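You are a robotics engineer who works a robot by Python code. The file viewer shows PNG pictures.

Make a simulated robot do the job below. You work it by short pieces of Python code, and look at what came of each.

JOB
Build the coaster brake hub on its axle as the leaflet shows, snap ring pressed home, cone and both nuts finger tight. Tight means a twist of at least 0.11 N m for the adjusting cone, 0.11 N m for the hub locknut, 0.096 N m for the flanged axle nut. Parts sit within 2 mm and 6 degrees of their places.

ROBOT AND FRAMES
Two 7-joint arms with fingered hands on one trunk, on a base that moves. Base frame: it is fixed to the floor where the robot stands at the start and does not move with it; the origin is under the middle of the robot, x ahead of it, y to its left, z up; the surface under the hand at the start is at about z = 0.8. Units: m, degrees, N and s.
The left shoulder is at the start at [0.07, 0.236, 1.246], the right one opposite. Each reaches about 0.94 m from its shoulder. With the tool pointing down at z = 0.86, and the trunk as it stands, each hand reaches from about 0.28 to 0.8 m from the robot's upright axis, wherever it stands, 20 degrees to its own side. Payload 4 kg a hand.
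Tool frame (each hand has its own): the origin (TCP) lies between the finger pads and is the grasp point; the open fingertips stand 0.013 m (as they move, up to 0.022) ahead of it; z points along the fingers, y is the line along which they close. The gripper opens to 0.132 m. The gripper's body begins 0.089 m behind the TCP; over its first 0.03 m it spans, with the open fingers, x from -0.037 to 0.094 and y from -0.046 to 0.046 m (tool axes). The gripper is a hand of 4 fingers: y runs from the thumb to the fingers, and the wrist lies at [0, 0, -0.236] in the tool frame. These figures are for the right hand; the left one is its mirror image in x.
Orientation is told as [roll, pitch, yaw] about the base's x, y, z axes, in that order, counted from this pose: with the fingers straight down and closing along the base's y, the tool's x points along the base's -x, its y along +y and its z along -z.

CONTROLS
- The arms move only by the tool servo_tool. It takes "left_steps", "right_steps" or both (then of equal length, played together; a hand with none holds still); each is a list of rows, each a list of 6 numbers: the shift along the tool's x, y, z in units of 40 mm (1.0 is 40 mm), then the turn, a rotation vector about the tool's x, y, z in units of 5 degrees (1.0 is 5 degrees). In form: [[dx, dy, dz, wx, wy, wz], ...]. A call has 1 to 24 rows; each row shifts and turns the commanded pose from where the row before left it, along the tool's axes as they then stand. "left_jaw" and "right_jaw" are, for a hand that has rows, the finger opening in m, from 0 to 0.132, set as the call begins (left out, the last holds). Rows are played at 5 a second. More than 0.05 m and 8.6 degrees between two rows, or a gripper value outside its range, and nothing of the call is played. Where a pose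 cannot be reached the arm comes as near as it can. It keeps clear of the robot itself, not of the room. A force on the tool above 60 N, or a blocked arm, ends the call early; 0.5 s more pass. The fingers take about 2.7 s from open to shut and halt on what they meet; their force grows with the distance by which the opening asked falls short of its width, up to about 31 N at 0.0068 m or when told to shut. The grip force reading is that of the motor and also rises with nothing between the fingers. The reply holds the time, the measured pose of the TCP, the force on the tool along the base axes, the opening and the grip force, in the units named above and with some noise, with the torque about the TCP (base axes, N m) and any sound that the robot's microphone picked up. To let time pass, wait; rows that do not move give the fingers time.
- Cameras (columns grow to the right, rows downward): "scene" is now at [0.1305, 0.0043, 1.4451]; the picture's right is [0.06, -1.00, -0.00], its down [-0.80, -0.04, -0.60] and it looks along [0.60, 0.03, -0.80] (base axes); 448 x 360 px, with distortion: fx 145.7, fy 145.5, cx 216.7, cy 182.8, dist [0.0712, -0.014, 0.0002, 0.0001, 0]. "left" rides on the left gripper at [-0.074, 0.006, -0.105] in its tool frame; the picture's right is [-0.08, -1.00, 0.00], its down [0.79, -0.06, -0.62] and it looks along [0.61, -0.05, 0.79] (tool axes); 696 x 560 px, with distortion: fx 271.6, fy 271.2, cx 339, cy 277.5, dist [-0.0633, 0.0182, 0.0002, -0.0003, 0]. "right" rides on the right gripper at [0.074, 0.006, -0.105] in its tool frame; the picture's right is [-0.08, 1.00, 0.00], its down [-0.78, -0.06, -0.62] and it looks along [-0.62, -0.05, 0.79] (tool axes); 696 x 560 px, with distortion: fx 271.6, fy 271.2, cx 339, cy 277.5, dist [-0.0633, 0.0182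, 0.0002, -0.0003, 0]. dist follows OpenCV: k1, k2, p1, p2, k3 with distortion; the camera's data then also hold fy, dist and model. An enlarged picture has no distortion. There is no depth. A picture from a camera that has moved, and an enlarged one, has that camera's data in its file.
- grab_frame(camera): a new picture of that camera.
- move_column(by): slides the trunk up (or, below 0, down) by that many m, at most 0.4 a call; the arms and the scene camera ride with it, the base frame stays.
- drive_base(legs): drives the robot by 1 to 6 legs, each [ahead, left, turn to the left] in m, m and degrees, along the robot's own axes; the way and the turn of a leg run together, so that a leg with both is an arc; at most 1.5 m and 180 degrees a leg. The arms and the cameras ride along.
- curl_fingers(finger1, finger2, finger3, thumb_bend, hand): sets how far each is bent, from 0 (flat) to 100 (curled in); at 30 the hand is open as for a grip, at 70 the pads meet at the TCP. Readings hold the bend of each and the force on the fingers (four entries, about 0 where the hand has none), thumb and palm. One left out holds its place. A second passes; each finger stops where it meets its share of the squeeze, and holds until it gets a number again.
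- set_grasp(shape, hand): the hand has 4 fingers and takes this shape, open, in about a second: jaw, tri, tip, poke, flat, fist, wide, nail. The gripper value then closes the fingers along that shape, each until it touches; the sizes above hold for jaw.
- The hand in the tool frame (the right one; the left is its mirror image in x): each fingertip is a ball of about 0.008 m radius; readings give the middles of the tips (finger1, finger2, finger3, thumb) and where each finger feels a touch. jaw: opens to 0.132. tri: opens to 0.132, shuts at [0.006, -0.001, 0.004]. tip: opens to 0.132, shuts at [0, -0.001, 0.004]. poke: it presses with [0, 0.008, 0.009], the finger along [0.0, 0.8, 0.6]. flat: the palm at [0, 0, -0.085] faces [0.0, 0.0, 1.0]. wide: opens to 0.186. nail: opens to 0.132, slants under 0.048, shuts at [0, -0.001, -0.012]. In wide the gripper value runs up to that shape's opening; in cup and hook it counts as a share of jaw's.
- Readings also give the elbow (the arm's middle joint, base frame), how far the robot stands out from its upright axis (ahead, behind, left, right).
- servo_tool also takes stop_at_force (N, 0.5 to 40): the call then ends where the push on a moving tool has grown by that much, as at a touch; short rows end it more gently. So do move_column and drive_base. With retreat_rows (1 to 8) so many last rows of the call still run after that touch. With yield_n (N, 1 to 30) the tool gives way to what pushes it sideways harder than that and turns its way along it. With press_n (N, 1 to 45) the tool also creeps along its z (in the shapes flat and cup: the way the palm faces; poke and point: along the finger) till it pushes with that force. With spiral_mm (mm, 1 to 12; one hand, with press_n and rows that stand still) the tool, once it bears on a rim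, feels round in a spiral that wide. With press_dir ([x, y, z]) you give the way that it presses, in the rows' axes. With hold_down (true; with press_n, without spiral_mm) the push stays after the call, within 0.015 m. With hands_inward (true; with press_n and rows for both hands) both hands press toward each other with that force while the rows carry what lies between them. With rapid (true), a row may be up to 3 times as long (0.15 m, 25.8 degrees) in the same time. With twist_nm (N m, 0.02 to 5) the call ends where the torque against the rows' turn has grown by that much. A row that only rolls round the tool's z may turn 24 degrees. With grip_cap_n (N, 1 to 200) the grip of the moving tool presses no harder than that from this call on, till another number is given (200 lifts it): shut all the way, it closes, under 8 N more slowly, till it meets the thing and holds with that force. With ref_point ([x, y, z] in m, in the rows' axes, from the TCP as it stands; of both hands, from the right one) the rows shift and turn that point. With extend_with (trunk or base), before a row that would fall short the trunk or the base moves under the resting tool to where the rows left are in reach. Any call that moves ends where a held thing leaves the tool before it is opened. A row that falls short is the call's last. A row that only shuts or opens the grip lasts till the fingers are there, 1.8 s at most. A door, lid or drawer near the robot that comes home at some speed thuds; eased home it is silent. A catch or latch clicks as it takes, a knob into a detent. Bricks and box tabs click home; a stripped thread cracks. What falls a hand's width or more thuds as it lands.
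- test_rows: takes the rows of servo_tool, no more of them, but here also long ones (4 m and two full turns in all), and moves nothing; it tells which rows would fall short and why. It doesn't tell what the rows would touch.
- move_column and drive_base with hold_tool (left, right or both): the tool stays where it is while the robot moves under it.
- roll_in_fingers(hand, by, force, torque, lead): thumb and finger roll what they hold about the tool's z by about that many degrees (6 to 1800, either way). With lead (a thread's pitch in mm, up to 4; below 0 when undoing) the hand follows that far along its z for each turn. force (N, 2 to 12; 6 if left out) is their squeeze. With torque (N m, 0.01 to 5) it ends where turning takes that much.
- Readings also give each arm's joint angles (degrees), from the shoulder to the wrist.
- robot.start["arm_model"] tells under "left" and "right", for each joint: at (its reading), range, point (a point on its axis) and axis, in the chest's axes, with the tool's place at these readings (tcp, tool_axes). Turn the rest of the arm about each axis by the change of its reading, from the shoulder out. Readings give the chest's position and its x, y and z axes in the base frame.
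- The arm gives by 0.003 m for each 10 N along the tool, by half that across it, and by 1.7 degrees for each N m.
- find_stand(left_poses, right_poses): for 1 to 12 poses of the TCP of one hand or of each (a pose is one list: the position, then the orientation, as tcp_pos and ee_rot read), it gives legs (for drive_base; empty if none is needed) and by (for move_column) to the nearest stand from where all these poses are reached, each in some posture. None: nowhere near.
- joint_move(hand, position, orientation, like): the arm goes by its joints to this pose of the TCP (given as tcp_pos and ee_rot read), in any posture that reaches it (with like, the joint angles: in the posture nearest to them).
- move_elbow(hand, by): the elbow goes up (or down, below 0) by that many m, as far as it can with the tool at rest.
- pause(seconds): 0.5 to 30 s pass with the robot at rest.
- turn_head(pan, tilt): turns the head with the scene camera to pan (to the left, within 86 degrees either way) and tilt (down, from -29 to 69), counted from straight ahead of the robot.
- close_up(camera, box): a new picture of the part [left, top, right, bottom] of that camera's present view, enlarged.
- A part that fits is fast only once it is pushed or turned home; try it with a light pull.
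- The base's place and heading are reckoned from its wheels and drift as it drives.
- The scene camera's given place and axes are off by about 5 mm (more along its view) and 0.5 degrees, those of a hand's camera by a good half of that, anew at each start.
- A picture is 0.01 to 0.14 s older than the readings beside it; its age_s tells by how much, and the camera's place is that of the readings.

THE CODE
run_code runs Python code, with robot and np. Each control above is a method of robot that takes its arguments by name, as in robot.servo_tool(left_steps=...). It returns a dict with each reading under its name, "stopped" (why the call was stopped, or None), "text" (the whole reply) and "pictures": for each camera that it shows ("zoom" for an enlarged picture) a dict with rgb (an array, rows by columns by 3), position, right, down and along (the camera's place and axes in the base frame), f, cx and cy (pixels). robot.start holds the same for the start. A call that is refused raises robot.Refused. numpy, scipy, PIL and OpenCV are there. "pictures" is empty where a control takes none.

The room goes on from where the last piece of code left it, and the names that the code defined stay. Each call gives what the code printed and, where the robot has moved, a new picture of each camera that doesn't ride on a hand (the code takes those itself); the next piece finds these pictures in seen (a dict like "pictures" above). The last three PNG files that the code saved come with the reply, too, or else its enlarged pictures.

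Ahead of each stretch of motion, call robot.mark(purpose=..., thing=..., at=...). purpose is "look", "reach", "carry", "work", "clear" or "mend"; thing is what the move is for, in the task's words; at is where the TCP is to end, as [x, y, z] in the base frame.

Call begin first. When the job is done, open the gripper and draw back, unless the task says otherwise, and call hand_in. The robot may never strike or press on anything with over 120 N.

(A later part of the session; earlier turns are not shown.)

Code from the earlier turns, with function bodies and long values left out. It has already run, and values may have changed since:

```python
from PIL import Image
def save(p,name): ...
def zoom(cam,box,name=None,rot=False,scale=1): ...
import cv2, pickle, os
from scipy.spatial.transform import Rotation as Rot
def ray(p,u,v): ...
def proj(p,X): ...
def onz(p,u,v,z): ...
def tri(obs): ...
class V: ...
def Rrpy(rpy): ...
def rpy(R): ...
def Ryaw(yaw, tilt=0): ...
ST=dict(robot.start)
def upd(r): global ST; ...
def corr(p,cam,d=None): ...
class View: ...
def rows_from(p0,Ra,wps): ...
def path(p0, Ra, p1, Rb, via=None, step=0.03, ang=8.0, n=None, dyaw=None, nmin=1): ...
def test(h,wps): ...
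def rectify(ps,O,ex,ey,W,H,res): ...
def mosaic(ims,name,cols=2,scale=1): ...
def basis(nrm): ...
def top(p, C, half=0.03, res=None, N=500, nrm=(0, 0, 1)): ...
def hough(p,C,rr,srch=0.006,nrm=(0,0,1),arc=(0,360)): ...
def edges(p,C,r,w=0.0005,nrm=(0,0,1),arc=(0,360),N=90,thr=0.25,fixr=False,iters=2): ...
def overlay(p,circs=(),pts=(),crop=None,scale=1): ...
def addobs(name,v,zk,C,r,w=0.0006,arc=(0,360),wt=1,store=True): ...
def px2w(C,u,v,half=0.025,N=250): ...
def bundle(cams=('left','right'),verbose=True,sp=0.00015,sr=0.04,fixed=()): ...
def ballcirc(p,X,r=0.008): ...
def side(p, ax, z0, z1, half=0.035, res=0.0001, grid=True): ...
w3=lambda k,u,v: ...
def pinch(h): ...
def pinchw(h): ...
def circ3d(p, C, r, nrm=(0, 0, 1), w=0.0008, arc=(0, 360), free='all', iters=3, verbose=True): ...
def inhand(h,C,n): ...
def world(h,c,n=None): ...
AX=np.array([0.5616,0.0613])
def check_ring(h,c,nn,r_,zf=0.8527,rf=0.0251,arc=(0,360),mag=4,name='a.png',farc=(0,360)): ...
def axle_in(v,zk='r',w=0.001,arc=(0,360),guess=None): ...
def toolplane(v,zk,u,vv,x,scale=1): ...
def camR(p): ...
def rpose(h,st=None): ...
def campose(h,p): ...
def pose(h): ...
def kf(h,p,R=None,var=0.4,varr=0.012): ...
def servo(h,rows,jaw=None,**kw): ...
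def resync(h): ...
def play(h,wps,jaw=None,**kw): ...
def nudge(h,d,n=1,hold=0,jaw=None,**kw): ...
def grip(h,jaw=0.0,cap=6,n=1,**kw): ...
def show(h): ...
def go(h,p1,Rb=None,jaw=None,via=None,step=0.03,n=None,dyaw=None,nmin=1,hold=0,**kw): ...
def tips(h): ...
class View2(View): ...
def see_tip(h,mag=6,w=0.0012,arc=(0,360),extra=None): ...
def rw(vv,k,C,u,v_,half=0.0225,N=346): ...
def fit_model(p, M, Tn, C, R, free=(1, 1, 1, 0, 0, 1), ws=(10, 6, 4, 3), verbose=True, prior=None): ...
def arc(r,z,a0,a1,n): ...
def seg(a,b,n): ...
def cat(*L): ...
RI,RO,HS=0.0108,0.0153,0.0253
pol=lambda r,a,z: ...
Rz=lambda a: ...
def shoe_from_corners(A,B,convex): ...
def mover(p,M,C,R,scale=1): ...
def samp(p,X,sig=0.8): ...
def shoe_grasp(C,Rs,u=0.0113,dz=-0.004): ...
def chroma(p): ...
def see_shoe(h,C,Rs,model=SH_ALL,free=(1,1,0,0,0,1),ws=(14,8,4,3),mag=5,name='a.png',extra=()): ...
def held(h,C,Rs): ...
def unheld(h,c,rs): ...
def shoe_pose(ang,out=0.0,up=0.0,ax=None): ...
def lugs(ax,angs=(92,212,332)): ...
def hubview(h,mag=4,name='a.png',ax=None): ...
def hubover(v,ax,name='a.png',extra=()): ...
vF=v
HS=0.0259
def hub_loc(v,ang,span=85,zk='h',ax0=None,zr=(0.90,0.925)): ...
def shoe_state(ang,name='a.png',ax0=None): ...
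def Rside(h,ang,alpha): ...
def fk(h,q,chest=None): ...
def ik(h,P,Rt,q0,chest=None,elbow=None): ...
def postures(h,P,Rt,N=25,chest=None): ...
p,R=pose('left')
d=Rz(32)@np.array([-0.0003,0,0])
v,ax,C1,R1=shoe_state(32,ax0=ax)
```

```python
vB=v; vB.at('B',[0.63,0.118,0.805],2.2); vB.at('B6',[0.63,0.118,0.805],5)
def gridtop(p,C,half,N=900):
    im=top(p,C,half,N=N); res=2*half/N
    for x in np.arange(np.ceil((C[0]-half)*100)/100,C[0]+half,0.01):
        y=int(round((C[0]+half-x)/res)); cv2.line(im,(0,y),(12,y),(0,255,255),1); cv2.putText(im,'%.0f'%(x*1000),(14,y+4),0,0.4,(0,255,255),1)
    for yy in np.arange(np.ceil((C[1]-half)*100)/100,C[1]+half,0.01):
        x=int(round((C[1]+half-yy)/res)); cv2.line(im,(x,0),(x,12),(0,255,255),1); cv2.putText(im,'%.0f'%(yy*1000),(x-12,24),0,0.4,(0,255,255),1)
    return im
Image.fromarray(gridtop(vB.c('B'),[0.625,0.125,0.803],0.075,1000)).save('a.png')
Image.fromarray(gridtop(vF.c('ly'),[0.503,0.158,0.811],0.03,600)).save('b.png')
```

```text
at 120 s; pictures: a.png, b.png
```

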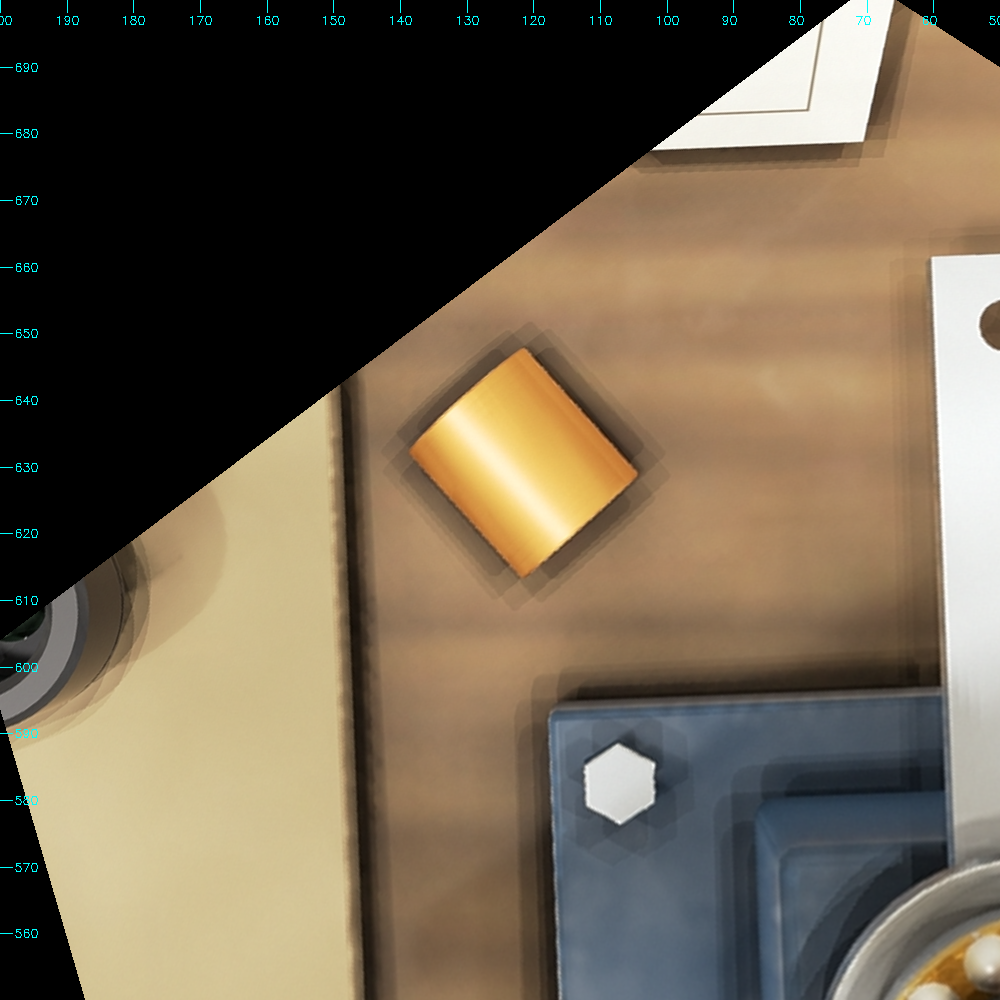

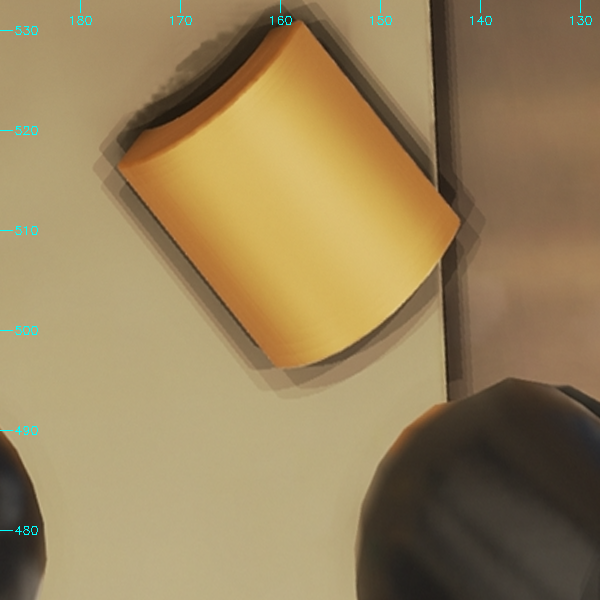

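```python
robot.mark(purpose='mend',thing='fallen brake shoe',at=[0.6306,0.1214,0.80])
upd(robot.set_grasp(shape='nail',hand='left'))
def lying(cx,cy,zs,phi):
    z=Rz(phi)[:,0]; x=np.array([0,0,1.]); return np.array([cx,cy,zs-RI*np.cos(np.radians(50))])+z*HS/2,np.stack([x,np.cross(z,x),z],1)
SH_LY=cat(seg(pol(RO,50,-.001),pol(RO,50,-HS+.001),20),seg(pol(RO,-50,-.001),pol(RO,-50,-HS+.001),20),arc(RO,0,-46,46,20),arc(RO,-HS,-46,46,20))
CB,RB=fit_model(chroma(vB.c('B6')),*SH_LY,*lying(0.6306,0.1214,0.801,42),free=(1,1,1,0,0,1),ws=(10,6,3))
print('table z by scale',CB[2]+RI*np.cos(np.radians(50)))
RgB=Ryaw(65)@Rot.from_euler('x',-3,degrees=True).as_matrix(); print(RgB[:,1])
p,R=pose('left'); u32=Rz(32)[:,0]
w=[(p+0.004*u32+[0,0,0.008],R),(p+0.018*u32+[0,0,0.018],R)]
w+=path(w[-1][0],R,[0.6306,0.1214,0.895],RgB,via=[[0.615,0.105,0.915]],n=8)
w+=path(w[-1][0],RgB,[0.6306,0.1214,0.835],RgB,n=4)
r=play('left',w+[w[-1]],jaw=0.036); show('left')
v=View2('left'); v.at('B',[0.6306,0.1214,0.805],4); save(v.full,'a.png')
C1,R1=fit_model(chroma(v.c('B')),*SH_LY,*lying(0.6306,0.1214,0.801,42),free=(1,1,1,0,0,1),ws=(20,10,6,3)); print('table z by scale',C1[2]+RI*np.cos(np.radians(50)))
Image.fromarray(mover(v.c('B'),SH_LY[0],C1,R1,1.5)).save('b.png')
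```

```text
C [0.6402 0.1299 0.7939] rpy [-137.9  -90.     0. ] med px 0.4 80 / 80
table z by scale 0.800844663367943
[-0.9051  0.422   0.0523]
t 124.2 stop None | pos [0.631, 0.1204, 0.8346] rot [3.3, -0.3, 65.0] F [0.1, -0.9, -0.3] M [-0.02, 0.04, 0.02] open 0.037 grip 0.1
   tips [[-0.0228, 0.1029, -0.0129], [0.0005, 0.0255, -0.011], [0.023, 0.103, -0.0127], [-0.0005, -0.0277, -0.0117]] ff [0.0, 0.0, 0.0, 0.1, 0.1, 0.1] q [95.9, 7.8, -126.7, 61.3, -63.0, 22.9, -58.7]
   >> left joints allow a turn about the tool's z of: [120.0, -240.0]
   est [0.6308 0.1209 0.8348] [ 3.18 -0.18 65.  ] inn [ 0.4 -1.  -0.4] [0.4  0.15 0.  ]
C [0.6406 0.1318 0.7962] rpy [-137.7  -90.     0. ] med px 0.69 79 / 80
table z by scale 0.8031200026733177
at 124 s; pictures: scene, a.png, b.png
```

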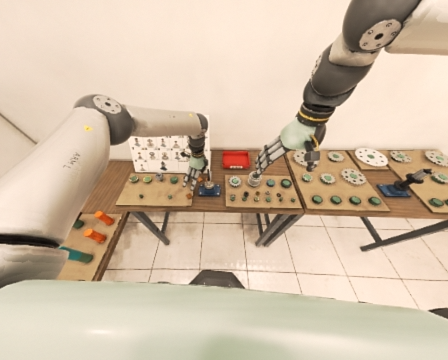

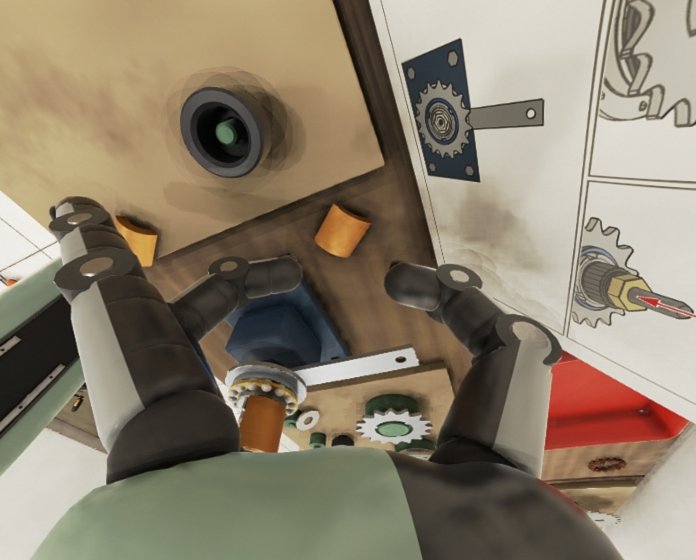

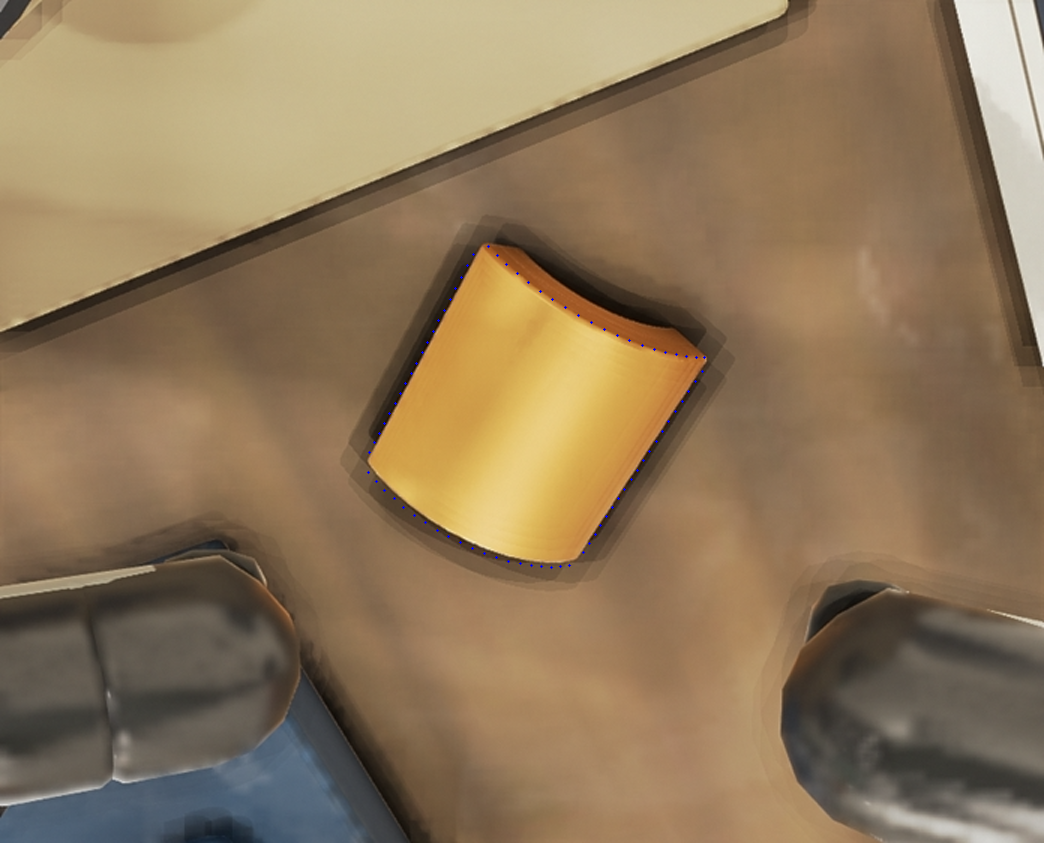

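```python
def toolplane(v,zk,u,vv,x,scale=1):
    p=v.c(zk); o,d=ray(p,(u+.5)/scale-.5,(vv+.5)/scale-.5); o=v.R.T@(o-v.P); d=v.R.T@d; return o+d*(x-o[0])/d[0]
print(toolplane(v,None,79,219,-0.0355),toolplane(v,None,90,267,-0.0355),toolplane(v,None,227,267,-0.0125),toolplane(v,None,458,278,-0.0135),toolplane(v,None,526,334,-0.0145))
C1,R1=fit_model(v.c('B'),*SH_LY,*lying(0.6308,0.122,0.8015,42),free=(1,1,0,0,0,1),ws=(10,6,3))
cen=C1-R1[:,2]*HS/2; print(cen,np.degrees(np.arctan2(R1[1,2],R1[0,2])))
def cyl_dist(X,c,r_,z0,z1):
    dr=np.maximum(np.linalg.norm(X[:,:2]-c,axis=1)-r_,0); dz=np.maximum(np.maximum(z0-X[:,2],X[:,2]-z1),0); return np.hypot(dr,dz)
def chain(pts,n=12): return np.concatenate([np.linspace(a,b,n) for a,b in zip(pts[:-1],pts[1:])])
idle=lambda x: chain(np.array([[x,0.035,-0.088],[x,0.066,-0.054],[x,0.087,-0.031],[x,0.103,-0.0125]]))
idle2=lambda x: chain(np.array([[x,0.035,-0.088],[x,0.064,-0.052],[x,0.080,-0.027],[x,0.092,-0.006]]))
work=chain(np.array([[0,0.035,-0.088],[0,0.058,-0.046],[0,0.044,-0.0196],[0,0.0255,-0.011]]))
for psi in (42,48,54,60,65):
    Rq=Ryaw(psi)@Rot.from_euler('x',-3,degrees=True).as_matrix(); P=np.r_[(C1-R1[:,2]*0.009)[:2],0.799]
    print(psi,[round(float(cyl_dist(P+ch@Rq.T,np.array([0.6118,0.1882]),0.0155,0.808,0.837).min()-0.0105)*1000,1) for ch in (idle(-0.023),idle2(-0.023),work)])
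```

```text
[-0.0355  0.0796 -0.0353] [-0.0355  0.0605 -0.0571] [-0.0125  0.0437 -0.0239] [-0.0135 -0.0447 -0.023 ] [-0.0145 -0.0568 -0.0513]
C [0.6404 0.1312 0.7946] rpy [-137.8  -90.     0. ] med px 0.75 80 / 80
[0.6308 0.1225 0.7946] 42.15972036480477
42 [-6.3, -10.5, 2.0]
48 [-2.9, -8.4, 7.1]
54 [1.8, -2.9, 12.4]
60 [7.3, 3.2, 17.7]
65 [12.0, 8.5, 21.9]
at 124 s; pictures: none, as the robot has not moved
```

```python
RgB=Ryaw(60)@Rot.from_euler('x',-2.8,degrees=True).as_matrix()
G_=np.r_[(C1-R1[:,2]*0.0095)[:2],0.8015]; tg=G_-RgB@np.array([0,0.0003,-0.003]); print(tg)
r=play('left',[(tg+[0,0,z],RgB) for z in (0.028,0.020,0.014,0.010,0.010)],jaw=0.029)
r=play('left',[(tg+[0,0,z],RgB) for z in (0.005,0.002)],stop_at_force=2.5); show('left')
r=servo('left',[np.zeros(6)]*4,press_n=3); show('left')
v=View2('left'); v.at('B',G_,3.5)
C1,R1=fit_model(v.c('B'),*SH_LY,C1,R1,free=(1,1,0,0,0,1),ws=(10,6,3)); print(held('left',C1-R1[:,2]*0.0095,R1)[0]*1000)
Image.fromarray(mover(v.c('B'),SH_LY[0],C1,R1,1.5)).save('a.png')
```

```text
[0.6335 0.1247 0.7985]
t 126.4 stop None | pos [0.6336, 0.1241, 0.8012] rot [2.6, 0.2, 60.1] F [-1.8, 0.0, 1.3] M [-0.01, -0.07, -0.02] open 0.0284 grip 0.0
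   tips [[-0.0227, 0.1021, -0.0115], [0.0003, 0.0227, -0.0111], [0.0228, 0.1017, -0.0123], [0.0002, -0.0233, -0.0129]] ff [0.1, 0.0, 0.1, 0.1, 2.0, 0.0] q [92.1, 7.0, -128.0, 58.1, -59.9, 21.8, -64.4]
   >> left_touch: [-, -, -, [-0.0051, -0.0523, -0.0134]]
   >> left joints allow a turn about the tool's z of: [120.0, -260.0]
   est [0.6335 0.1246 0.8007] [ 2.73  0.07 60.03] inn [ 0.1 -0.6  0.7] [-0.27 -0.07  0.1 ]
t 127.7 stop None | pos [0.6327, 0.1239, 0.8005] rot [2.8, 0.0, 60.0] F [-0.6, -0.1, 2.3] M [-0.02, 0.01, 0.03] open 0.0281 grip 0.0
   tips [[-0.0234, 0.1029, -0.0122], [0.0003, 0.0227, -0.0111], [0.0231, 0.1025, -0.0121], [0.0001, -0.0238, -0.0116]] ff [0.1, 0.1, 0.8, 0.0, 1.9, 0.1] q [91.9, 6.8, -128.2, 57.6, -60.0, 22.1, -64.5]
   >> left_touch: [-, -, [0.0211, 0.1096, -0.009], [-0.0047, -0.0523, -0.014]]
   >> left joints allow a turn about the tool's z of: [120.0, -260.0]
   est [0.6333 0.1243 0.8005] [ 2.79  0.01 60.01] inn [-0.8 -0.7 -0.2] [ 0.09  0.03 -0.03]
C [0.6412 0.1319 0.7946] rpy [-139.2  -90.     0. ] med px 0.56 65 / 80
[-1.6951 -0.2851  5.2073]
at 128 s; pictures: scene, a.png
```

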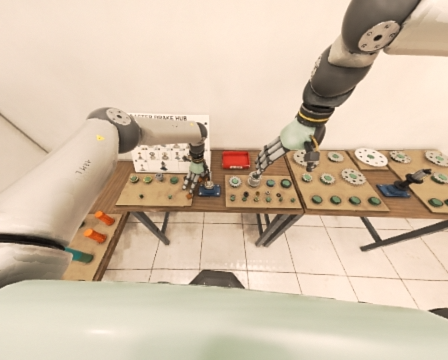

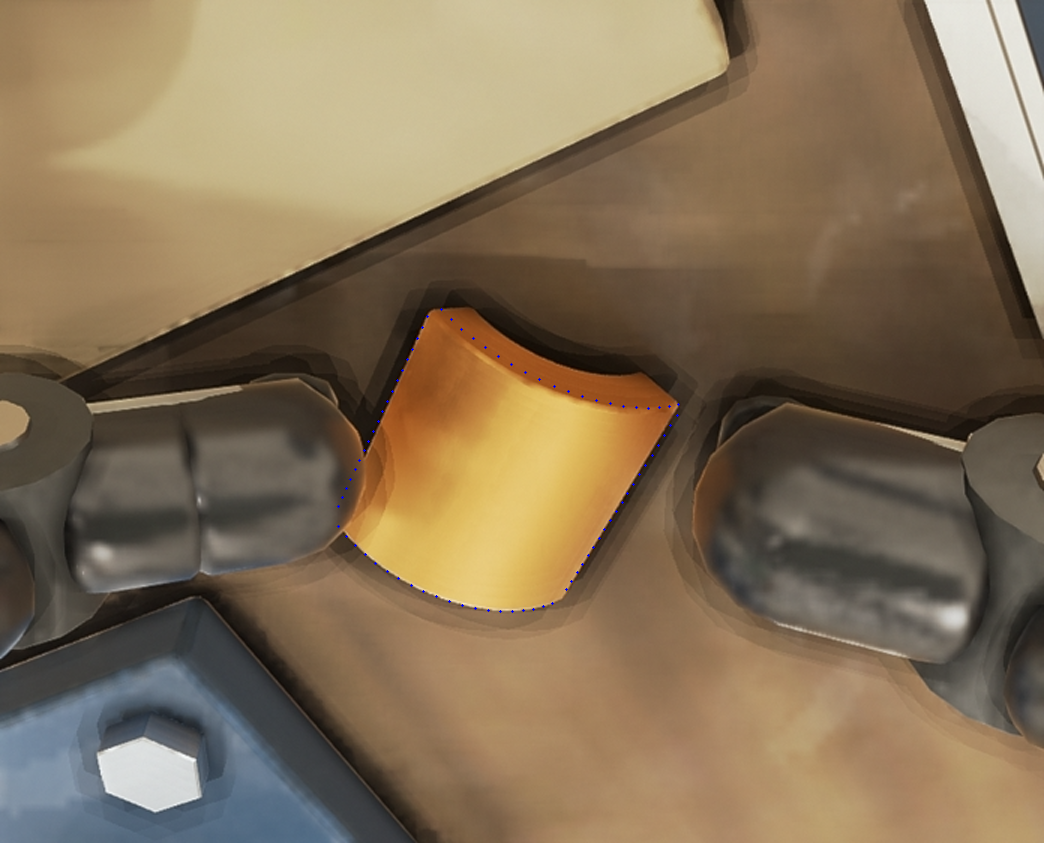

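```python
r=servo('left',[[-0.0015/0.04,0.0005/0.04,0,0,0,0]]+[np.zeros(6)]*5,jaw=0.0235,press_n=3); show('left')
v=View2('left'); v.at('B',G_,3.5)
C1,R1=fit_model(v.c('B'),*SH_LY,C1,R1,free=(1,1,0,0,0,1),ws=(10,6,3)); print(held('left',C1-R1[:,2]*0.0095,R1)[0]*1000)
Image.fromarray(mover(v.c('B'),SH_LY[0],C1,R1,1.5)).save('a.png')
```

```text
t 129.2 stop None | pos [0.6328, 0.1256, 0.799] rot [2.7, -0.2, 59.7] F [0.2, -0.1, 0.4] M [0.01, 0.0, 0.0] open 0.0228 grip 0.1
   tips [[-0.023, 0.1037, -0.0131], [-0.0002, 0.0193, -0.0113], [0.0228, 0.1047, -0.0142], [0.0, -0.0208, -0.0116]] ff [0.1, 0.1, 0.2, 0.0, 0.0, 0.1] q [92.0, 7.0, -128.3, 58.1, -59.9, 21.7, -64.7]
   >> left joints allow a turn about the tool's z of: [120.0, -260.0]
   est [0.6332 0.1257 0.799 ] [ 2.72 -0.15 59.75] inn [-0.6 -0.2 -0.8] [ 0.21 -0.22 -0.29]
C [0.6409 0.1311 0.7946] rpy [-137.9  -90.     0. ] med px 0.65 63 / 80
[ 0.6422 -0.8958  4.9307]
at 129 s; pictures: scene, a.png
```

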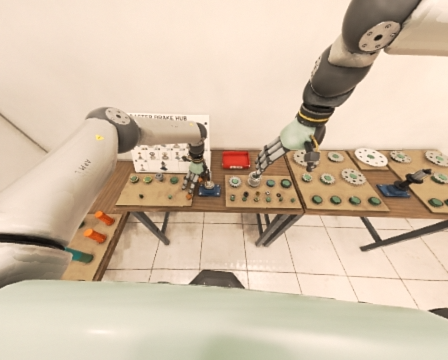

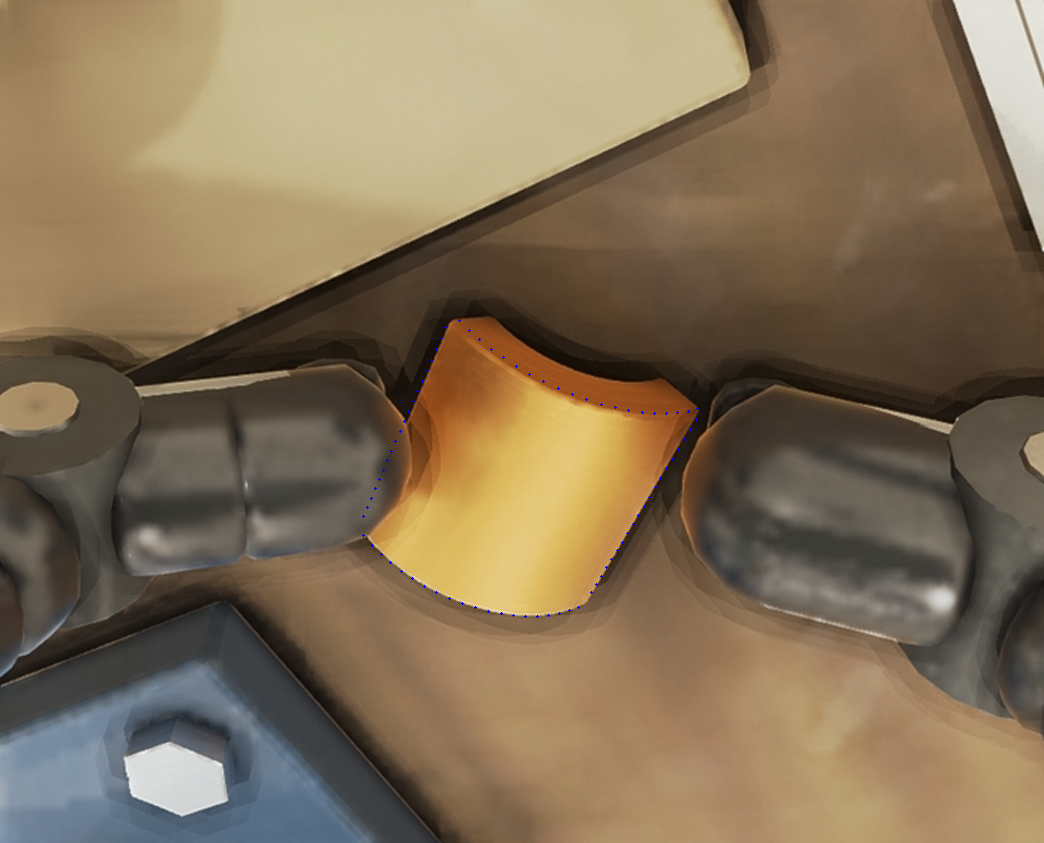

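```python
r=servo('left',[[0.0007/0.04,0,0,0,0,0]]+[np.zeros(6)]*4,press_n=3); show('left')
```

```text
t 130.4 stop None | pos [0.6326, 0.1251, 0.7978] rot [3.1, -0.1, 59.6] F [0.1, 0.1, 4.2] M [0.05, 0.15, -0.03] open 0.0236 grip 0.0
   tips [[-0.023, 0.1037, -0.0131], [0.0006, 0.02, -0.0117], [0.0228, 0.1032, -0.0132], [-0.0004, -0.0215, -0.013]] ff [0.8, 0.2, 1.0, 0.1, 1.5, 0.1] q [91.8, 6.6, -128.5, 57.5, -60.0, 22.1, -65.0]
   >> left_touch: [[-0.0235, 0.1027, -0.0055], -, [0.0226, 0.1028, -0.0062], [-0.0004, -0.0216, -0.0033]]
   >> left joints allow a turn about the tool's z of: [120.0, -260.0]
   est [0.633  0.1251 0.7978] [ 3.04 -0.11 59.62] inn [-0.7  0.  -1.7] [ 0.15  0.33 -0.13]
at 130 s; pictures: scene
```

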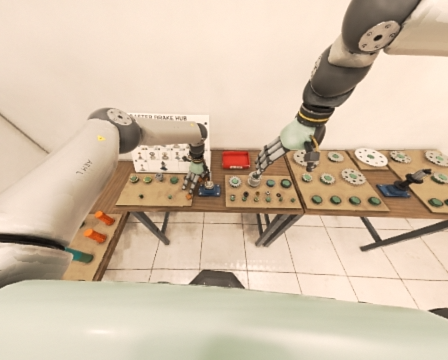

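```python
r=servo('left',[np.zeros(6)]*3,press_n=7); show('left')
r=servo('left',[np.zeros(6)]*4,jaw=0.008,press_n=7,grip_cap_n=5); show('left')
v=View2('left'); v.at('B',G_,4)
C1,R1=fit_model(v.c('B'),*SH_LY,C1,R1,free=(1,1,0,0,0,1),ws=(20,10,6,3)); print(held('left',C1-R1[:,2]*0.0095,R1)[0]*1000)
Image.fromarray(mover(v.c('B'),SH_LY[0],C1,R1,1.5)).save('a.png')
```

```text
t 131.5 stop None | pos [0.6327, 0.125, 0.7976] rot [3.1, -0.1, 59.5] F [-0.1, 0.7, 6.0] M [0.12, 0.23, -0.02] open 0.0237 grip 0.1
   tips [[-0.023, 0.1037, -0.0131], [0.0006, 0.02, -0.0117], [0.0228, 0.1032, -0.0132], [-0.0004, -0.0215, -0.013]] ff [1.1, 0.6, 1.4, 0.1, 3.2, 0.0] q [91.7, 6.4, -128.6, 57.0, -60.1, 22.4, -65.1]
   >> left_touch: [[-0.0226, 0.1031, -0.0053], [-0.0013, 0.0426, -0.0091], [0.0237, 0.1031, -0.0058], [0.0007, -0.0218, -0.004]]
   >> left joints allow a turn about the tool's z of: [120.0, -260.0]
   est [0.6329 0.125  0.7976] [ 3.09 -0.1  59.52] inn [-0.3 -0.1 -0.2] [ 0.03  0.06 -0.12]
t 133.1 stop None | pos [0.6311, 0.126, 0.7985] rot [4.0, -0.3, 59.9] F [-2.1, 1.5, 7.4] M [0.37, 0.54, -0.02] open 0.0179 grip 4.9
   tips [[-0.0229, 0.1002, -0.0103], [0.0003, 0.0157, -0.0101], [0.0235, 0.0995, -0.0097], [-0.0005, -0.0191, -0.0129]] ff [4.0, 4.5, 3.1, 0.1, 4.3, 0.1] q [91.6, 5.9, -128.9, 56.3, -60.9, 23.1, -65.3]
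   >> left_touch: [[-0.023, 0.0999, -0.0042], [0.0029, 0.0111, -0.0054], [0.023, 0.0998, -0.0037], [-0.0033, -0.0139, -0.0055]]
   >> left joints allow a turn about the tool's z of: [120.0, -260.0]
   est [0.6311 0.1254 0.7985] [ 3.85 -0.27 59.84] inn [-1.8  1.   0.9] [0.63 0.69 0.38]
C [0.6385 0.1319 0.7946] rpy [-132.9  -90.     0. ] med px 0.56 62 / 80
[ 0.4351 -1.8453  4.3034]
at 133 s; pictures: scene, a.png
```

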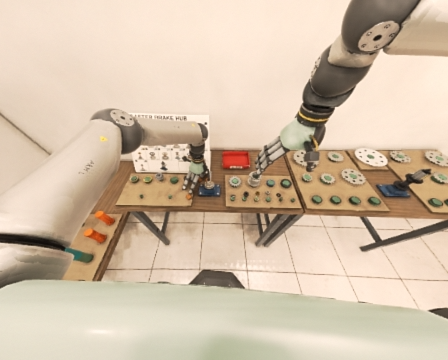

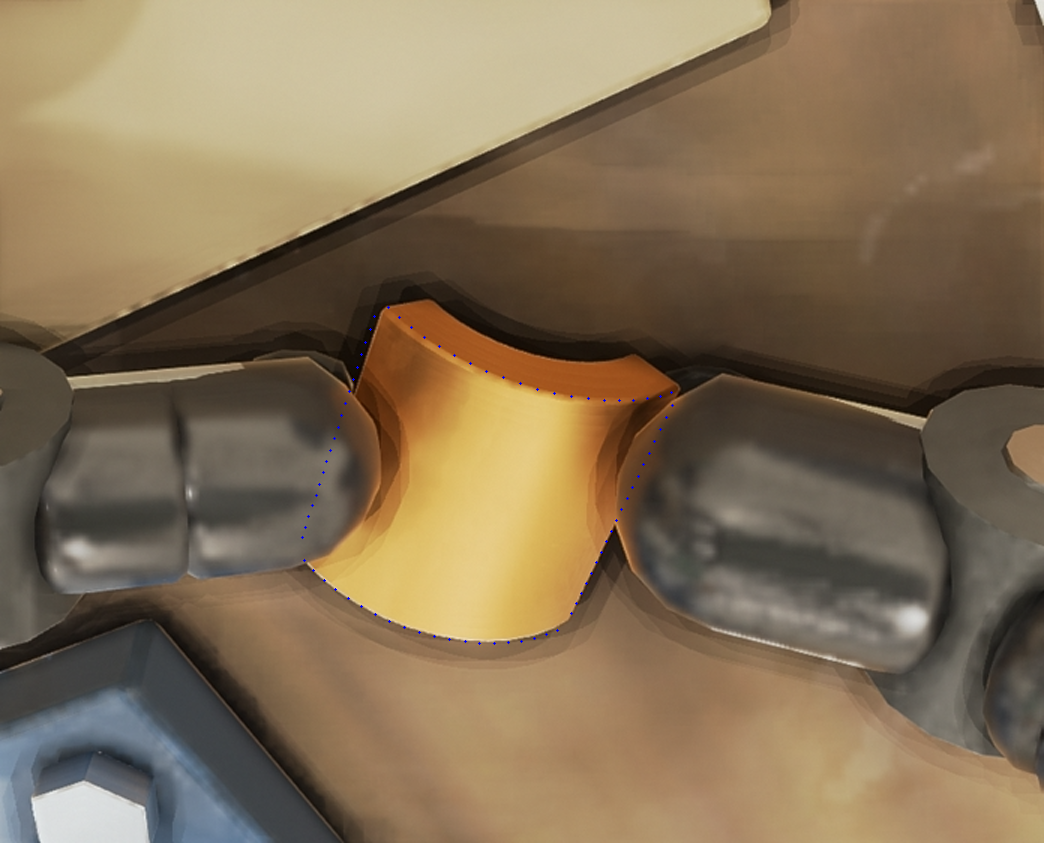

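```python
p,R=pose('left')
r=play('left',[(p+[0,0,z],R) for z in (0.002,0.004,0.007,0.011,0.018,0.018)]); show('left')
v=View2('left'); v.at('B',G_+[0,0,0.016],5); save(v.z['B'],'a.png')
```

```text
t 134.8 stop None | pos [0.6336, 0.1246, 0.8133] rot [2.5, 0.1, 59.8] F [-0.5, 0.4, -0.7] M [0.01, 0.02, -0.01] open 0.017 grip 5.1
   tips [[-0.0228, 0.0847, 0.0008], [0.0003, 0.0157, -0.0101], [0.0229, 0.0889, -0.0028], [-0.0007, -0.0175, -0.0131]] ff [0.1, 4.7, 0.0, 0.0, 4.5, 0.0] q [92.5, 8.3, -124.8, 59.0, -63.0, 20.1, -66.1]
   >> left_touch: [-, [0.0029, 0.0103, -0.0052], -, [-0.0035, -0.0124, -0.004]]
   >> left joints allow a turn about the tool's z of: [120.0, -250.0]
   est [0.6335 0.1257 0.8134] [ 2.52  0.1  59.8 ] inn [ 2.7 -1.4 -3.7] [-1.05 -1.07 -0.07]
at 135 s; pictures: scene, a.png
```

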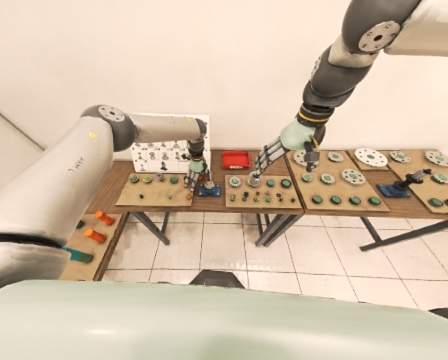

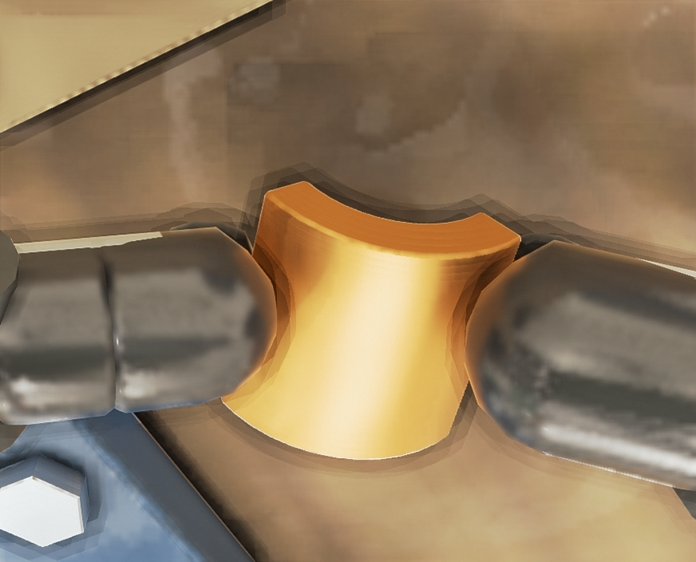

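```python
SH_N=cat(arc(RI,0,-46,46,20),arc(RO,0,-46,46,26),seg(pol(RI+.0005,50,0),pol(RO-.0005,50,0),7),seg(pol(RI+.0005,-50,0),pol(RO-.0005,-50,0),7),arc(RO,-HS,-44,44,26))
best=None
for dz in (0.0125,0.014,0.0155):
  for dy in (-0.001,0.001):
    Ct,Rt=fit_model(v.c('B'),*SH_N,C1+[0.002,dy,dz],R1,free=(1,1,1,1,1,1),ws=(24,14,8,4,3),verbose=False)
    print(held('left',Ct,Rt)[0]*1000, held('left',Ct,Rt)[1][:,0], held('left',Ct,Rt)[1][:,2])
Image.fromarray(mover(v.c('B'),SH_N[0],Ct,Rt,1.5)).save('a.png')
```

```text
[-8.1761 -2.9628  5.9151] [ 0.02   -0.0109 -0.9997] [-0.9903 -0.1375 -0.0183]
[-12.3355  -2.676    0.705 ] [ 0.0835  0.0582 -0.9948] [-0.9882 -0.1241 -0.0902]
[-8.1617 -2.964   5.9383] [ 0.0199 -0.0115 -0.9997] [-0.9903 -0.1379 -0.0181]
[-12.3685  -2.6703   0.6636] [ 0.0838  0.0573 -0.9948] [-0.9881 -0.1246 -0.0904]
[-8.2443 -2.9762  5.8274] [ 0.0216 -0.0115 -0.9997] [-0.9901 -0.1388 -0.0198]
[-8.1616 -2.9662  5.9342] [ 0.0198 -0.0107 -0.9997] [-0.9904 -0.1374 -0.0181]
at 135 s; pictures: a.png
```

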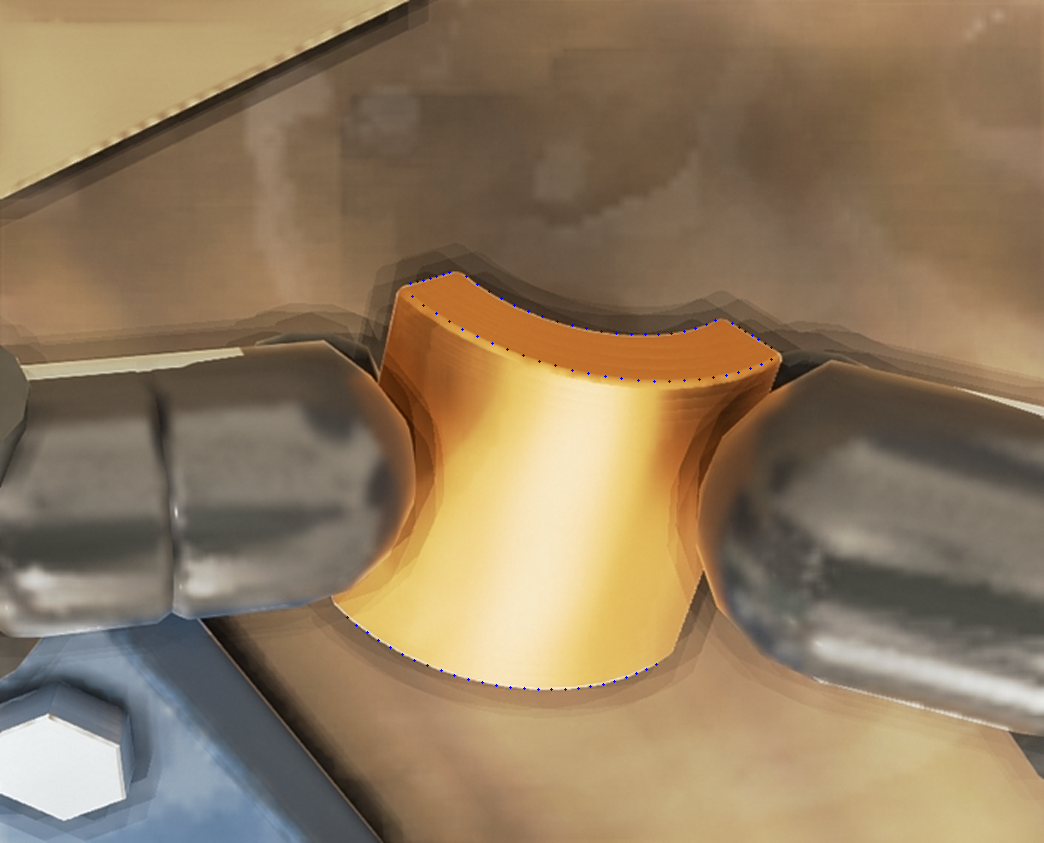

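```python
c,rs=held('left',Ct,Rt); cB,rsB=c.copy(),rs.copy()
ZS=0.8662
tg,Rg=shoe_pose(152,out=0.10,up=0.12); print(tg,Rg)
q0,e0,m0=ik('left',np.array([0.56,0.24,0.98]),Ryaw(40),np.array(ST['left_joint angles'])); print(q0,e0,m0)
q1,e1,m1=ik('left',tg,Rg,np.array([-10,21,-27,108,3,0,104.])); print(q1,e1,m1)
for t in np.linspace(0,1,9):
    p_,R_,pts=fk('left',q0+(q1-q0)*t); print(round(t,2),p_.round(3),'z',R_[:,2].round(2),'cam',(-R_[:,0]).round(2),'elb',pts[3].round(2))
# row paths, as the arm would play them
def rowtest(via_list):
    test('left',via_list)
p,R=pose('left')
for mid in ((np.array([0.56,0.26,0.95]),Ryaw(-28,-45)@np.eye(3)),(np.array([0.56,0.26,0.95]),Ryaw(0,-60)),(np.array([0.58,0.26,0.95]),Ryaw(-60,-70))):
    t2,R2=shoe_pose(152,out=0.06,up=0.02)
    rowtest([(p+[0,0,0.08],R),(np.array([0.60,0.22,0.95]),Ryaw(20)),mid,(t2,R2),shoe_pose(152)])
```

```text
[0.4688 0.1128 1.0037] [[-0.0819  0.4744  0.8765]
 [-0.1118  0.8695 -0.4811]
 [-0.9904 -0.1374 -0.0181]]
[ 118.1906   34.8714 -125.9637   96.4796  -68.5913   20.5343  -81.7637] 0.0003006926768472257 15.408712252670625
[  4.5703  61.1442 -63.7259 138.2275  41.7188 -13.9562 123.6562] 0.0007792195199841846 5.772482665585244
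0.0 [0.56 0.24 0.98] z [ 0. -0. -1.] cam [0.77 0.64 0.  ] elb [0.34 0.41 1.37]
0.12 [0.524 0.138 0.906] z [-0.04 -0.28 -0.96] cam [ 0.51  0.82 -0.26] elb [0.36 0.43 1.31]
0.25 [0.479 0.045 0.876] z [-0.06 -0.56 -0.83] cam [ 0.09  0.82 -0.56] elb [0.35 0.44 1.24]
0.38 [ 0.444 -0.026  0.885] z [-0.02 -0.78 -0.62] cam [-0.42  0.58 -0.7 ] elb [0.33 0.46 1.18]
0.5 [ 0.428 -0.064  0.917] z [ 0.09 -0.91 -0.4 ] cam [-0.83  0.15 -0.53] elb [0.29 0.47 1.12]
0.62 [ 0.433 -0.065  0.955] z [ 0.28 -0.94 -0.19] cam [-0.96 -0.27 -0.07] elb [0.25 0.49 1.09]
0.75 [ 0.449 -0.03   0.984] z [ 0.5  -0.86 -0.06] cam [-0.74 -0.46  0.49] elb [0.2  0.5  1.06]
0.88 [0.464 0.032 1.001] z [ 0.71 -0.7   0.  ] cam [-0.31 -0.31  0.9 ] elb [0.15 0.51 1.05]
1.0 [0.469 0.113 1.004] z [ 0.88 -0.48 -0.02] cam [0.08 0.11 0.99] elb [0.1  0.53 1.06]
left hand would fall short: row 4, 5 (row 4: joint 3, 7 at its end (1 is at the shoulder); short by 0.161 m and 40.0 degrees; another posture of the arm reaches the last pose; with extend_with the robot looks for a place from which the rows are in reach)
left fingertips at the last pose, as now bent (base frame): [[0.599, 0.142, 0.894], [0.554, 0.085, 0.881], [0.595, 0.142, 0.848], [0.536, 0.057, 0.886]]
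left hand would fall short: row 4, 5 (row 4: joint 3, 7 at its end (1 is at the shoulder); short by 0.178 m and 40.0 degrees; another posture of the arm reaches the last pose; with extend_with the robot looks for a place from which the rows are in reach)
left fingertips at the last pose, as now bent (base frame): [[0.599, 0.142, 0.894], [0.554, 0.085, 0.881], [0.595, 0.142, 0.848], [0.536, 0.057, 0.886]]
left hand would fall short: row 3, 4, 5 (row 3: joint 3, 7 at its end (1 is at the shoulder); short by 0.014 m and 30.0 degrees; another posture of the arm reaches the last pose; with extend_with the robot looks for a place from which the rows are in reach)
left fingertips at the last pose, as now bent (base frame): [[0.599, 0.142, 0.894], [0.554, 0.085, 0.881], [0.595, 0.142, 0.848], [0.536, 0.057, 0.886]]
at 135 s; pictures: scene
```

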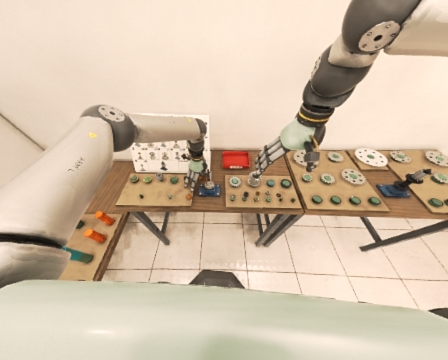

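```python
t2,R2=shoe_pose(152,out=0.07,up=0.03); tF,RF=shoe_pose(152)
roll=lambda R_,a: R_@Rot.from_euler('z',a,degrees=True).as_matrix()
def ttest(w):
    p,R=pose('left'); r=robot.test_rows(left_steps=rows_from(p,R,w)); print('   ',r['text'].split('\n')[0])
up=(p+[0,0,0.08],R)
for nm,w in {
 'a':[up,(np.array([0.58,0.25,0.97]),Ryaw(120)),(np.array([0.56,0.22,0.98]),roll(R2,150)),(np.array([0.54,0.16,0.96]),roll(R2,75)),(t2,R2),(tF,RF)],
 'b':[up,(np.array([0.58,0.25,0.97]),Ryaw(150)),(np.array([0.56,0.22,0.98]),Ryaw(240)),(t2,R2),(tF,RF)],
 'c':[up,(np.array([0.58,0.25,0.97]),Ryaw(150)),(np.array([0.56,0.25,0.98]),Ryaw(200)),(np.array([0.54,0.2,0.96]),roll(R2,70)),(t2,R2),(tF,RF)],
 }.items():
    print(nm); ttest(w)
for ez in (0.92,0.96,1.0,1.05,1.1,1.15,1.2,1.25):
    q,e,m=ik('left',tF,RF,np.array([20,50,-60,110,30,0,120.]),elbow=ez); print(ez,q.round(),round(e,2),round(m),fk('left',q)[2][3].round(2))
```

```text
a
    every row is in reach
b
    every row is in reach
c
    every row is in reach
0.92 [-12.  20. -24. 109.  -1.  -1. 111.] 0.0 35 [0.03 0.34 0.92]
0.96 [  3.  37. -52. 109.  25.  -3. 125.] 0.0 35 [0.11 0.43 0.96]
1.0 [ 22.  44. -78. 107.  43.  -8. 134.] 0.0 37 [0.18 0.45 1.  ]
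1.05 [  46.   42. -112.  105.   62.  -16.  144.] 0.0 22 [0.26 0.45 1.05]
1.1 [  66.   30. -144.  102.   83.  -29.  152.] 0.01 1 [0.34 0.39 1.1 ]
1.15 [  67.   29. -146.  102.   84.  -30.  153.] 1.21 0 [0.35 0.39 1.1 ]
1.2 [  68.   29. -147.  102.   84.  -30.  153.] 2.14 0 [0.35 0.39 1.11]
1.25 [  68.   29. -147.  102.   84.  -31.  153.] 2.38 0 [0.35 0.39 1.11]
at 135 s; pictures: scene
```

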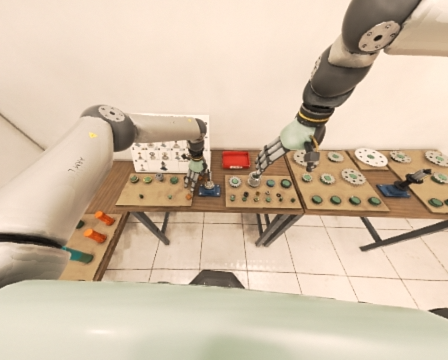

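```python
OBST={'axle':('c',AX,0.005,0.85,0.9696),'flange':('c',AX,0.025,0.80,0.864),'shoes':('c',AX,0.0158,0.86,0.893),
 'clutch':('c',np.array([0.6118,0.1882]),0.0155,0.80,0.837),'driver':('c',np.array([0.6062,0.3287]),0.020,0.80,0.857),
 'retBst':('c',np.array([0.609,0.2586]),0.0185,0.80,0.8285),'spacer':('c',np.array([0.604,0.399]),0.021,0.80,0.826),'retA':('c',np.array([0.602,0.469]),0.021,0.80,0.8285),
 'st2':('c',np.array([0.5037,0.2546]),0.0083,0.80,0.824),'st1':('c',np.array([0.498,0.396]),0.009,0.80,0.836),
 'shell':('c',np.array([0.620,-0.168]),0.031,0.80,0.878),'sprocket':('c',np.array([0.613,-0.069]),0.037,0.80,0.827),
 'snap':('c',np.array([0.622,-0.262]),0.021,0.80,0.826),'dust':('c',np.array([0.625,-0.342]),0.028,0.80,0.826),
 'stA':('c',np.array([0.511,-0.056]),0.0105,0.80,0.826),'stB':('c',np.array([0.513,-0.116]),0.010,0.80,0.836),'sret':('c',np.array([0.516,-0.177]),0.0125,0.80,0.827),
 'stC':('c',np.array([0.518,-0.237]),0.012,0.80,0.828),'stD':('c',np.array([0.52,-0.297]),0.008,0.80,0.84),'stE':('c',np.array([0.522,-0.357]),0.010,0.80,0.83),
 'arm':('b',[0.56,0.053,0.846],[0.655,0.073,0.852]),'block':('b',[0.538,0.035,0.80],[0.585,0.088,0.846]),'plate':('b',[0.525,0.006,0.80],[0.597,0.117,0.815]),
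 'matL':('b',[0.452,0.146,0.79],[0.655,0.51,0.808]),'matR':('b',[0.465,-0.39,0.79],[0.665,-0.024,0.808]),'table':('b',[0.435,-1.2,0.75],[0.9,1.2,0.80]),'tray':('b',[0.70,-0.145,0.8],[0.81,-0.005,0.83])}
def hand_pts(h,opening=None):
    T=np.array(ST[h+'_fingertips']); s=1 if h=='right' else -1; P=[];Rr=[];N=[]
    f=T[1].copy(); t=T[3].copy()
    if opening is not None: f[1]=opening/2+0.008; t[1]=-opening/2-0.009
    def add(pts,r_,n): ch=chain(np.array(pts),8); P.append(ch); Rr.append(np.full(len(ch),r_)); N.extend([n]*len(ch))
    nail=ST[h+'_shape']=='nail'
    dip=f+([0,0.020,-0.011] if nail else [0,0.017,-0.016]); pip=np.array([0,0.5*dip[1]+(0.034 if nail else 0.026),-0.05])
    add([f,f+1e-6],0.008,'ftip'); add([f*0.4+dip*0.6,dip,pip,[0,0.033,-0.088]],0.0105,'finger')
    ip=t+([0,-0.020,-0.010] if nail else [0,-0.014,-0.018]); mcp=np.array([0,0.5*ip[1]-(0.036 if nail else 0.028),-0.049])
    add([t,t+1e-6],0.0095,'ttip'); add([t*0.4+ip*0.6,ip,mcp,[0,-0.03,-0.09]],0.012,'thumb')
    for i in (0,2):
        add([T[i],T[i]+1e-6],0.008,'idletip'); add([T[i]*0.85+0.15*np.array([T[i][0],0.033,-0.088]),[T[i][0],0.033,-0.088]],0.0105,'idle')
    for x in (-0.022,0.022):
        for y in (-0.031,0,0.031): add([[x,y,-0.104],[x,y,-0.15]],0.015,'body')
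    add([[s*0.04,0,-0.105],[s*0.079,0,-0.105]],0.016,'cam'); add([[-s*0.045,0,-0.12],[-s*0.045,0,-0.15]],0.014,'box')
    add([[0,0,-0.17],[0,0,-0.24]],0.045,'wrist')
    return np.concatenate(P),np.concatenate(Rr),N
def clearance(h,wps,opening=None,skip=(),top_=4,extra=None):
    P,Rr,N=hand_pts(h,opening); res={}
    if extra is not None: P=np.r_[P,extra[0]]; Rr=np.r_[Rr,extra[1]]; N=N+['load']*len(extra[1])
    for k,(p_,R_) in enumerate(wps):
        X=p_+P@R_.T; D={}
        for n,o in OBST.items():
            if n in skip: continue
            D[n]=cyl_dist(X,*o[1:]) if o[0]=='c' else np.linalg.norm(np.maximum(np.maximum(np.array(o[1])-X,X-np.array(o[2])),0),axis=1)
        dl=-((X-np.array([0.678,0.1,0.801]))@np.array([0.86,0.03,-0.51])); D['leaflet']=np.hypot(np.maximum(dl,0),np.maximum(0.068-X[:,1],0))
        for n,d in D.items():
            d=d-Rr; i=d.argmin()
            if n not in res or d[i]<res[n][0]: res[n]=(d[i],k,N[i])
    print('clear:',[(n,round(v_[0]*1000,1),v_[1],v_[2]) for n,v_ in sorted(res.items(),key=lambda kv:kv[1][0])[:top_]])
def tiltroll(Ra,Rb,n,extra_turns=0,t0=0,t1=1):
    za,zb=Ra[:,2],Rb[:,2]; ax_=np.cross(za,zb); ang=np.arctan2(np.linalg.norm(ax_),za@zb); ax_/=np.linalg.norm(ax_)
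    Rm=Rot.from_rotvec(ax_*ang).as_matrix()@Ra; th=Rot.from_matrix(Rm.T@Rb).as_rotvec(degrees=True)[2]+360*extra_turns
    print('tilt',np.degrees(ang),'roll',th)
    return [Rot.from_rotvec(ax_*ang*np.clip((t-t0)/(t1-t0),0,1)).as_matrix()@roll(Ra,th*t) for t in np.arange(1,n+1)/n]
p,R=pose('left')
w1=[(p+[0,0,z],R) for z in (0.012,0.035,0.06)]
Rs_=tiltroll(R,R2,35,-1,0.1,1)
pp=path(w1[-1][0],R,t2,R,via=[[0.615,0.19,0.94],[0.56,0.27,0.97],[0.50,0.17,0.96]],n=35)
w=w1+[(a[0],b) for a,b in zip(pp,Rs_)]
print(max(np.linalg.norm(x[3:])*5 for x in rows_from(p,R,w)))
clearance('left',w[1:],top_=6); ttest(w[1::2]+[w[-1],(tF,RF)])
clearance('left',[(tF,RF)],top_=6)
```

```text
tilt 91.54023027249013 roll -279.27907543417297
8.491305390929691
clear: [('clutch', np.float64(20.4), 0, 'idletip'), ('arm', np.float64(28.3), 0, 'thumb'), ('shoes', np.float64(29.5), 8, 'idletip'), ('axle', np.float64(31.6), 9, 'idletip'), ('leaflet', np.float64(31.9), 0, 'thumb'), ('matL', np.float64(35.7), 0, 'idletip')]
    every row is in reach
clear: [('shoes', np.float64(-0.7), 0, 'ttip'), ('flange', np.float64(9.4), 0, 'ftip'), ('axle', np.float64(10.1), 0, 'ttip'), ('arm', np.float64(23.8), 0, 'ftip'), ('block', np.float64(24.8), 0, 'finger'), ('table', np.float64(27.3), 0, 'box')]
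at 135 s; pictures: scene
```

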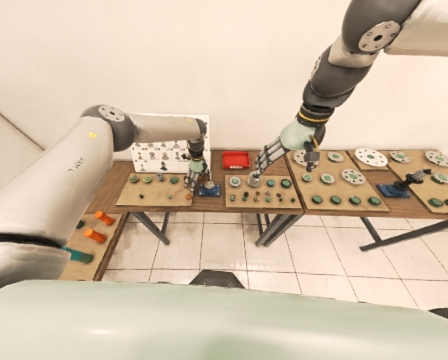

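```python
robot.mark(purpose='carry',thing='second brake shoe',at=list(map(float,tF)))
r=play('left',w+[w[-1]]); show('left'); print(ST['left_elbow'])
v=View2('left'); save(v.full,'a.png')
```

```text
t 144.2 stop None | pos [0.4955, 0.098, 0.9136] rot [-82.5, -82.0, 54.0] F [-0.2, 0.5, 0.0] M [0.03, -0.03, 0.0] open 0.0169 grip 4.9
   tips [[-0.0234, 0.082, 0.0024], [0.0003, 0.0157, -0.0101], [0.0231, 0.0823, 0.0014], [-0.0007, -0.0175, -0.0131]] ff [0.1, 3.9, 0.0, 0.0, 3.6, 0.1] q [36.6, 53.0, -106.5, 119.8, 62.4, -11.0, 132.6]
   >> left_touch: [-, [0.0018, 0.0108, -0.0053], -, [-0.0022, -0.0128, -0.0052]]
   >> left joints allow a turn about the tool's z of: [310.0, -40.0]
   est [0.4951 0.0983 0.9136] [-82.63 -81.97  54.08] inn [ 1.6 -1.1  0.2] [ 0.25 -0.02  0.34]
[0.2032, 0.497, 1.0568]
at 144 s; pictures: scene, a.png
```

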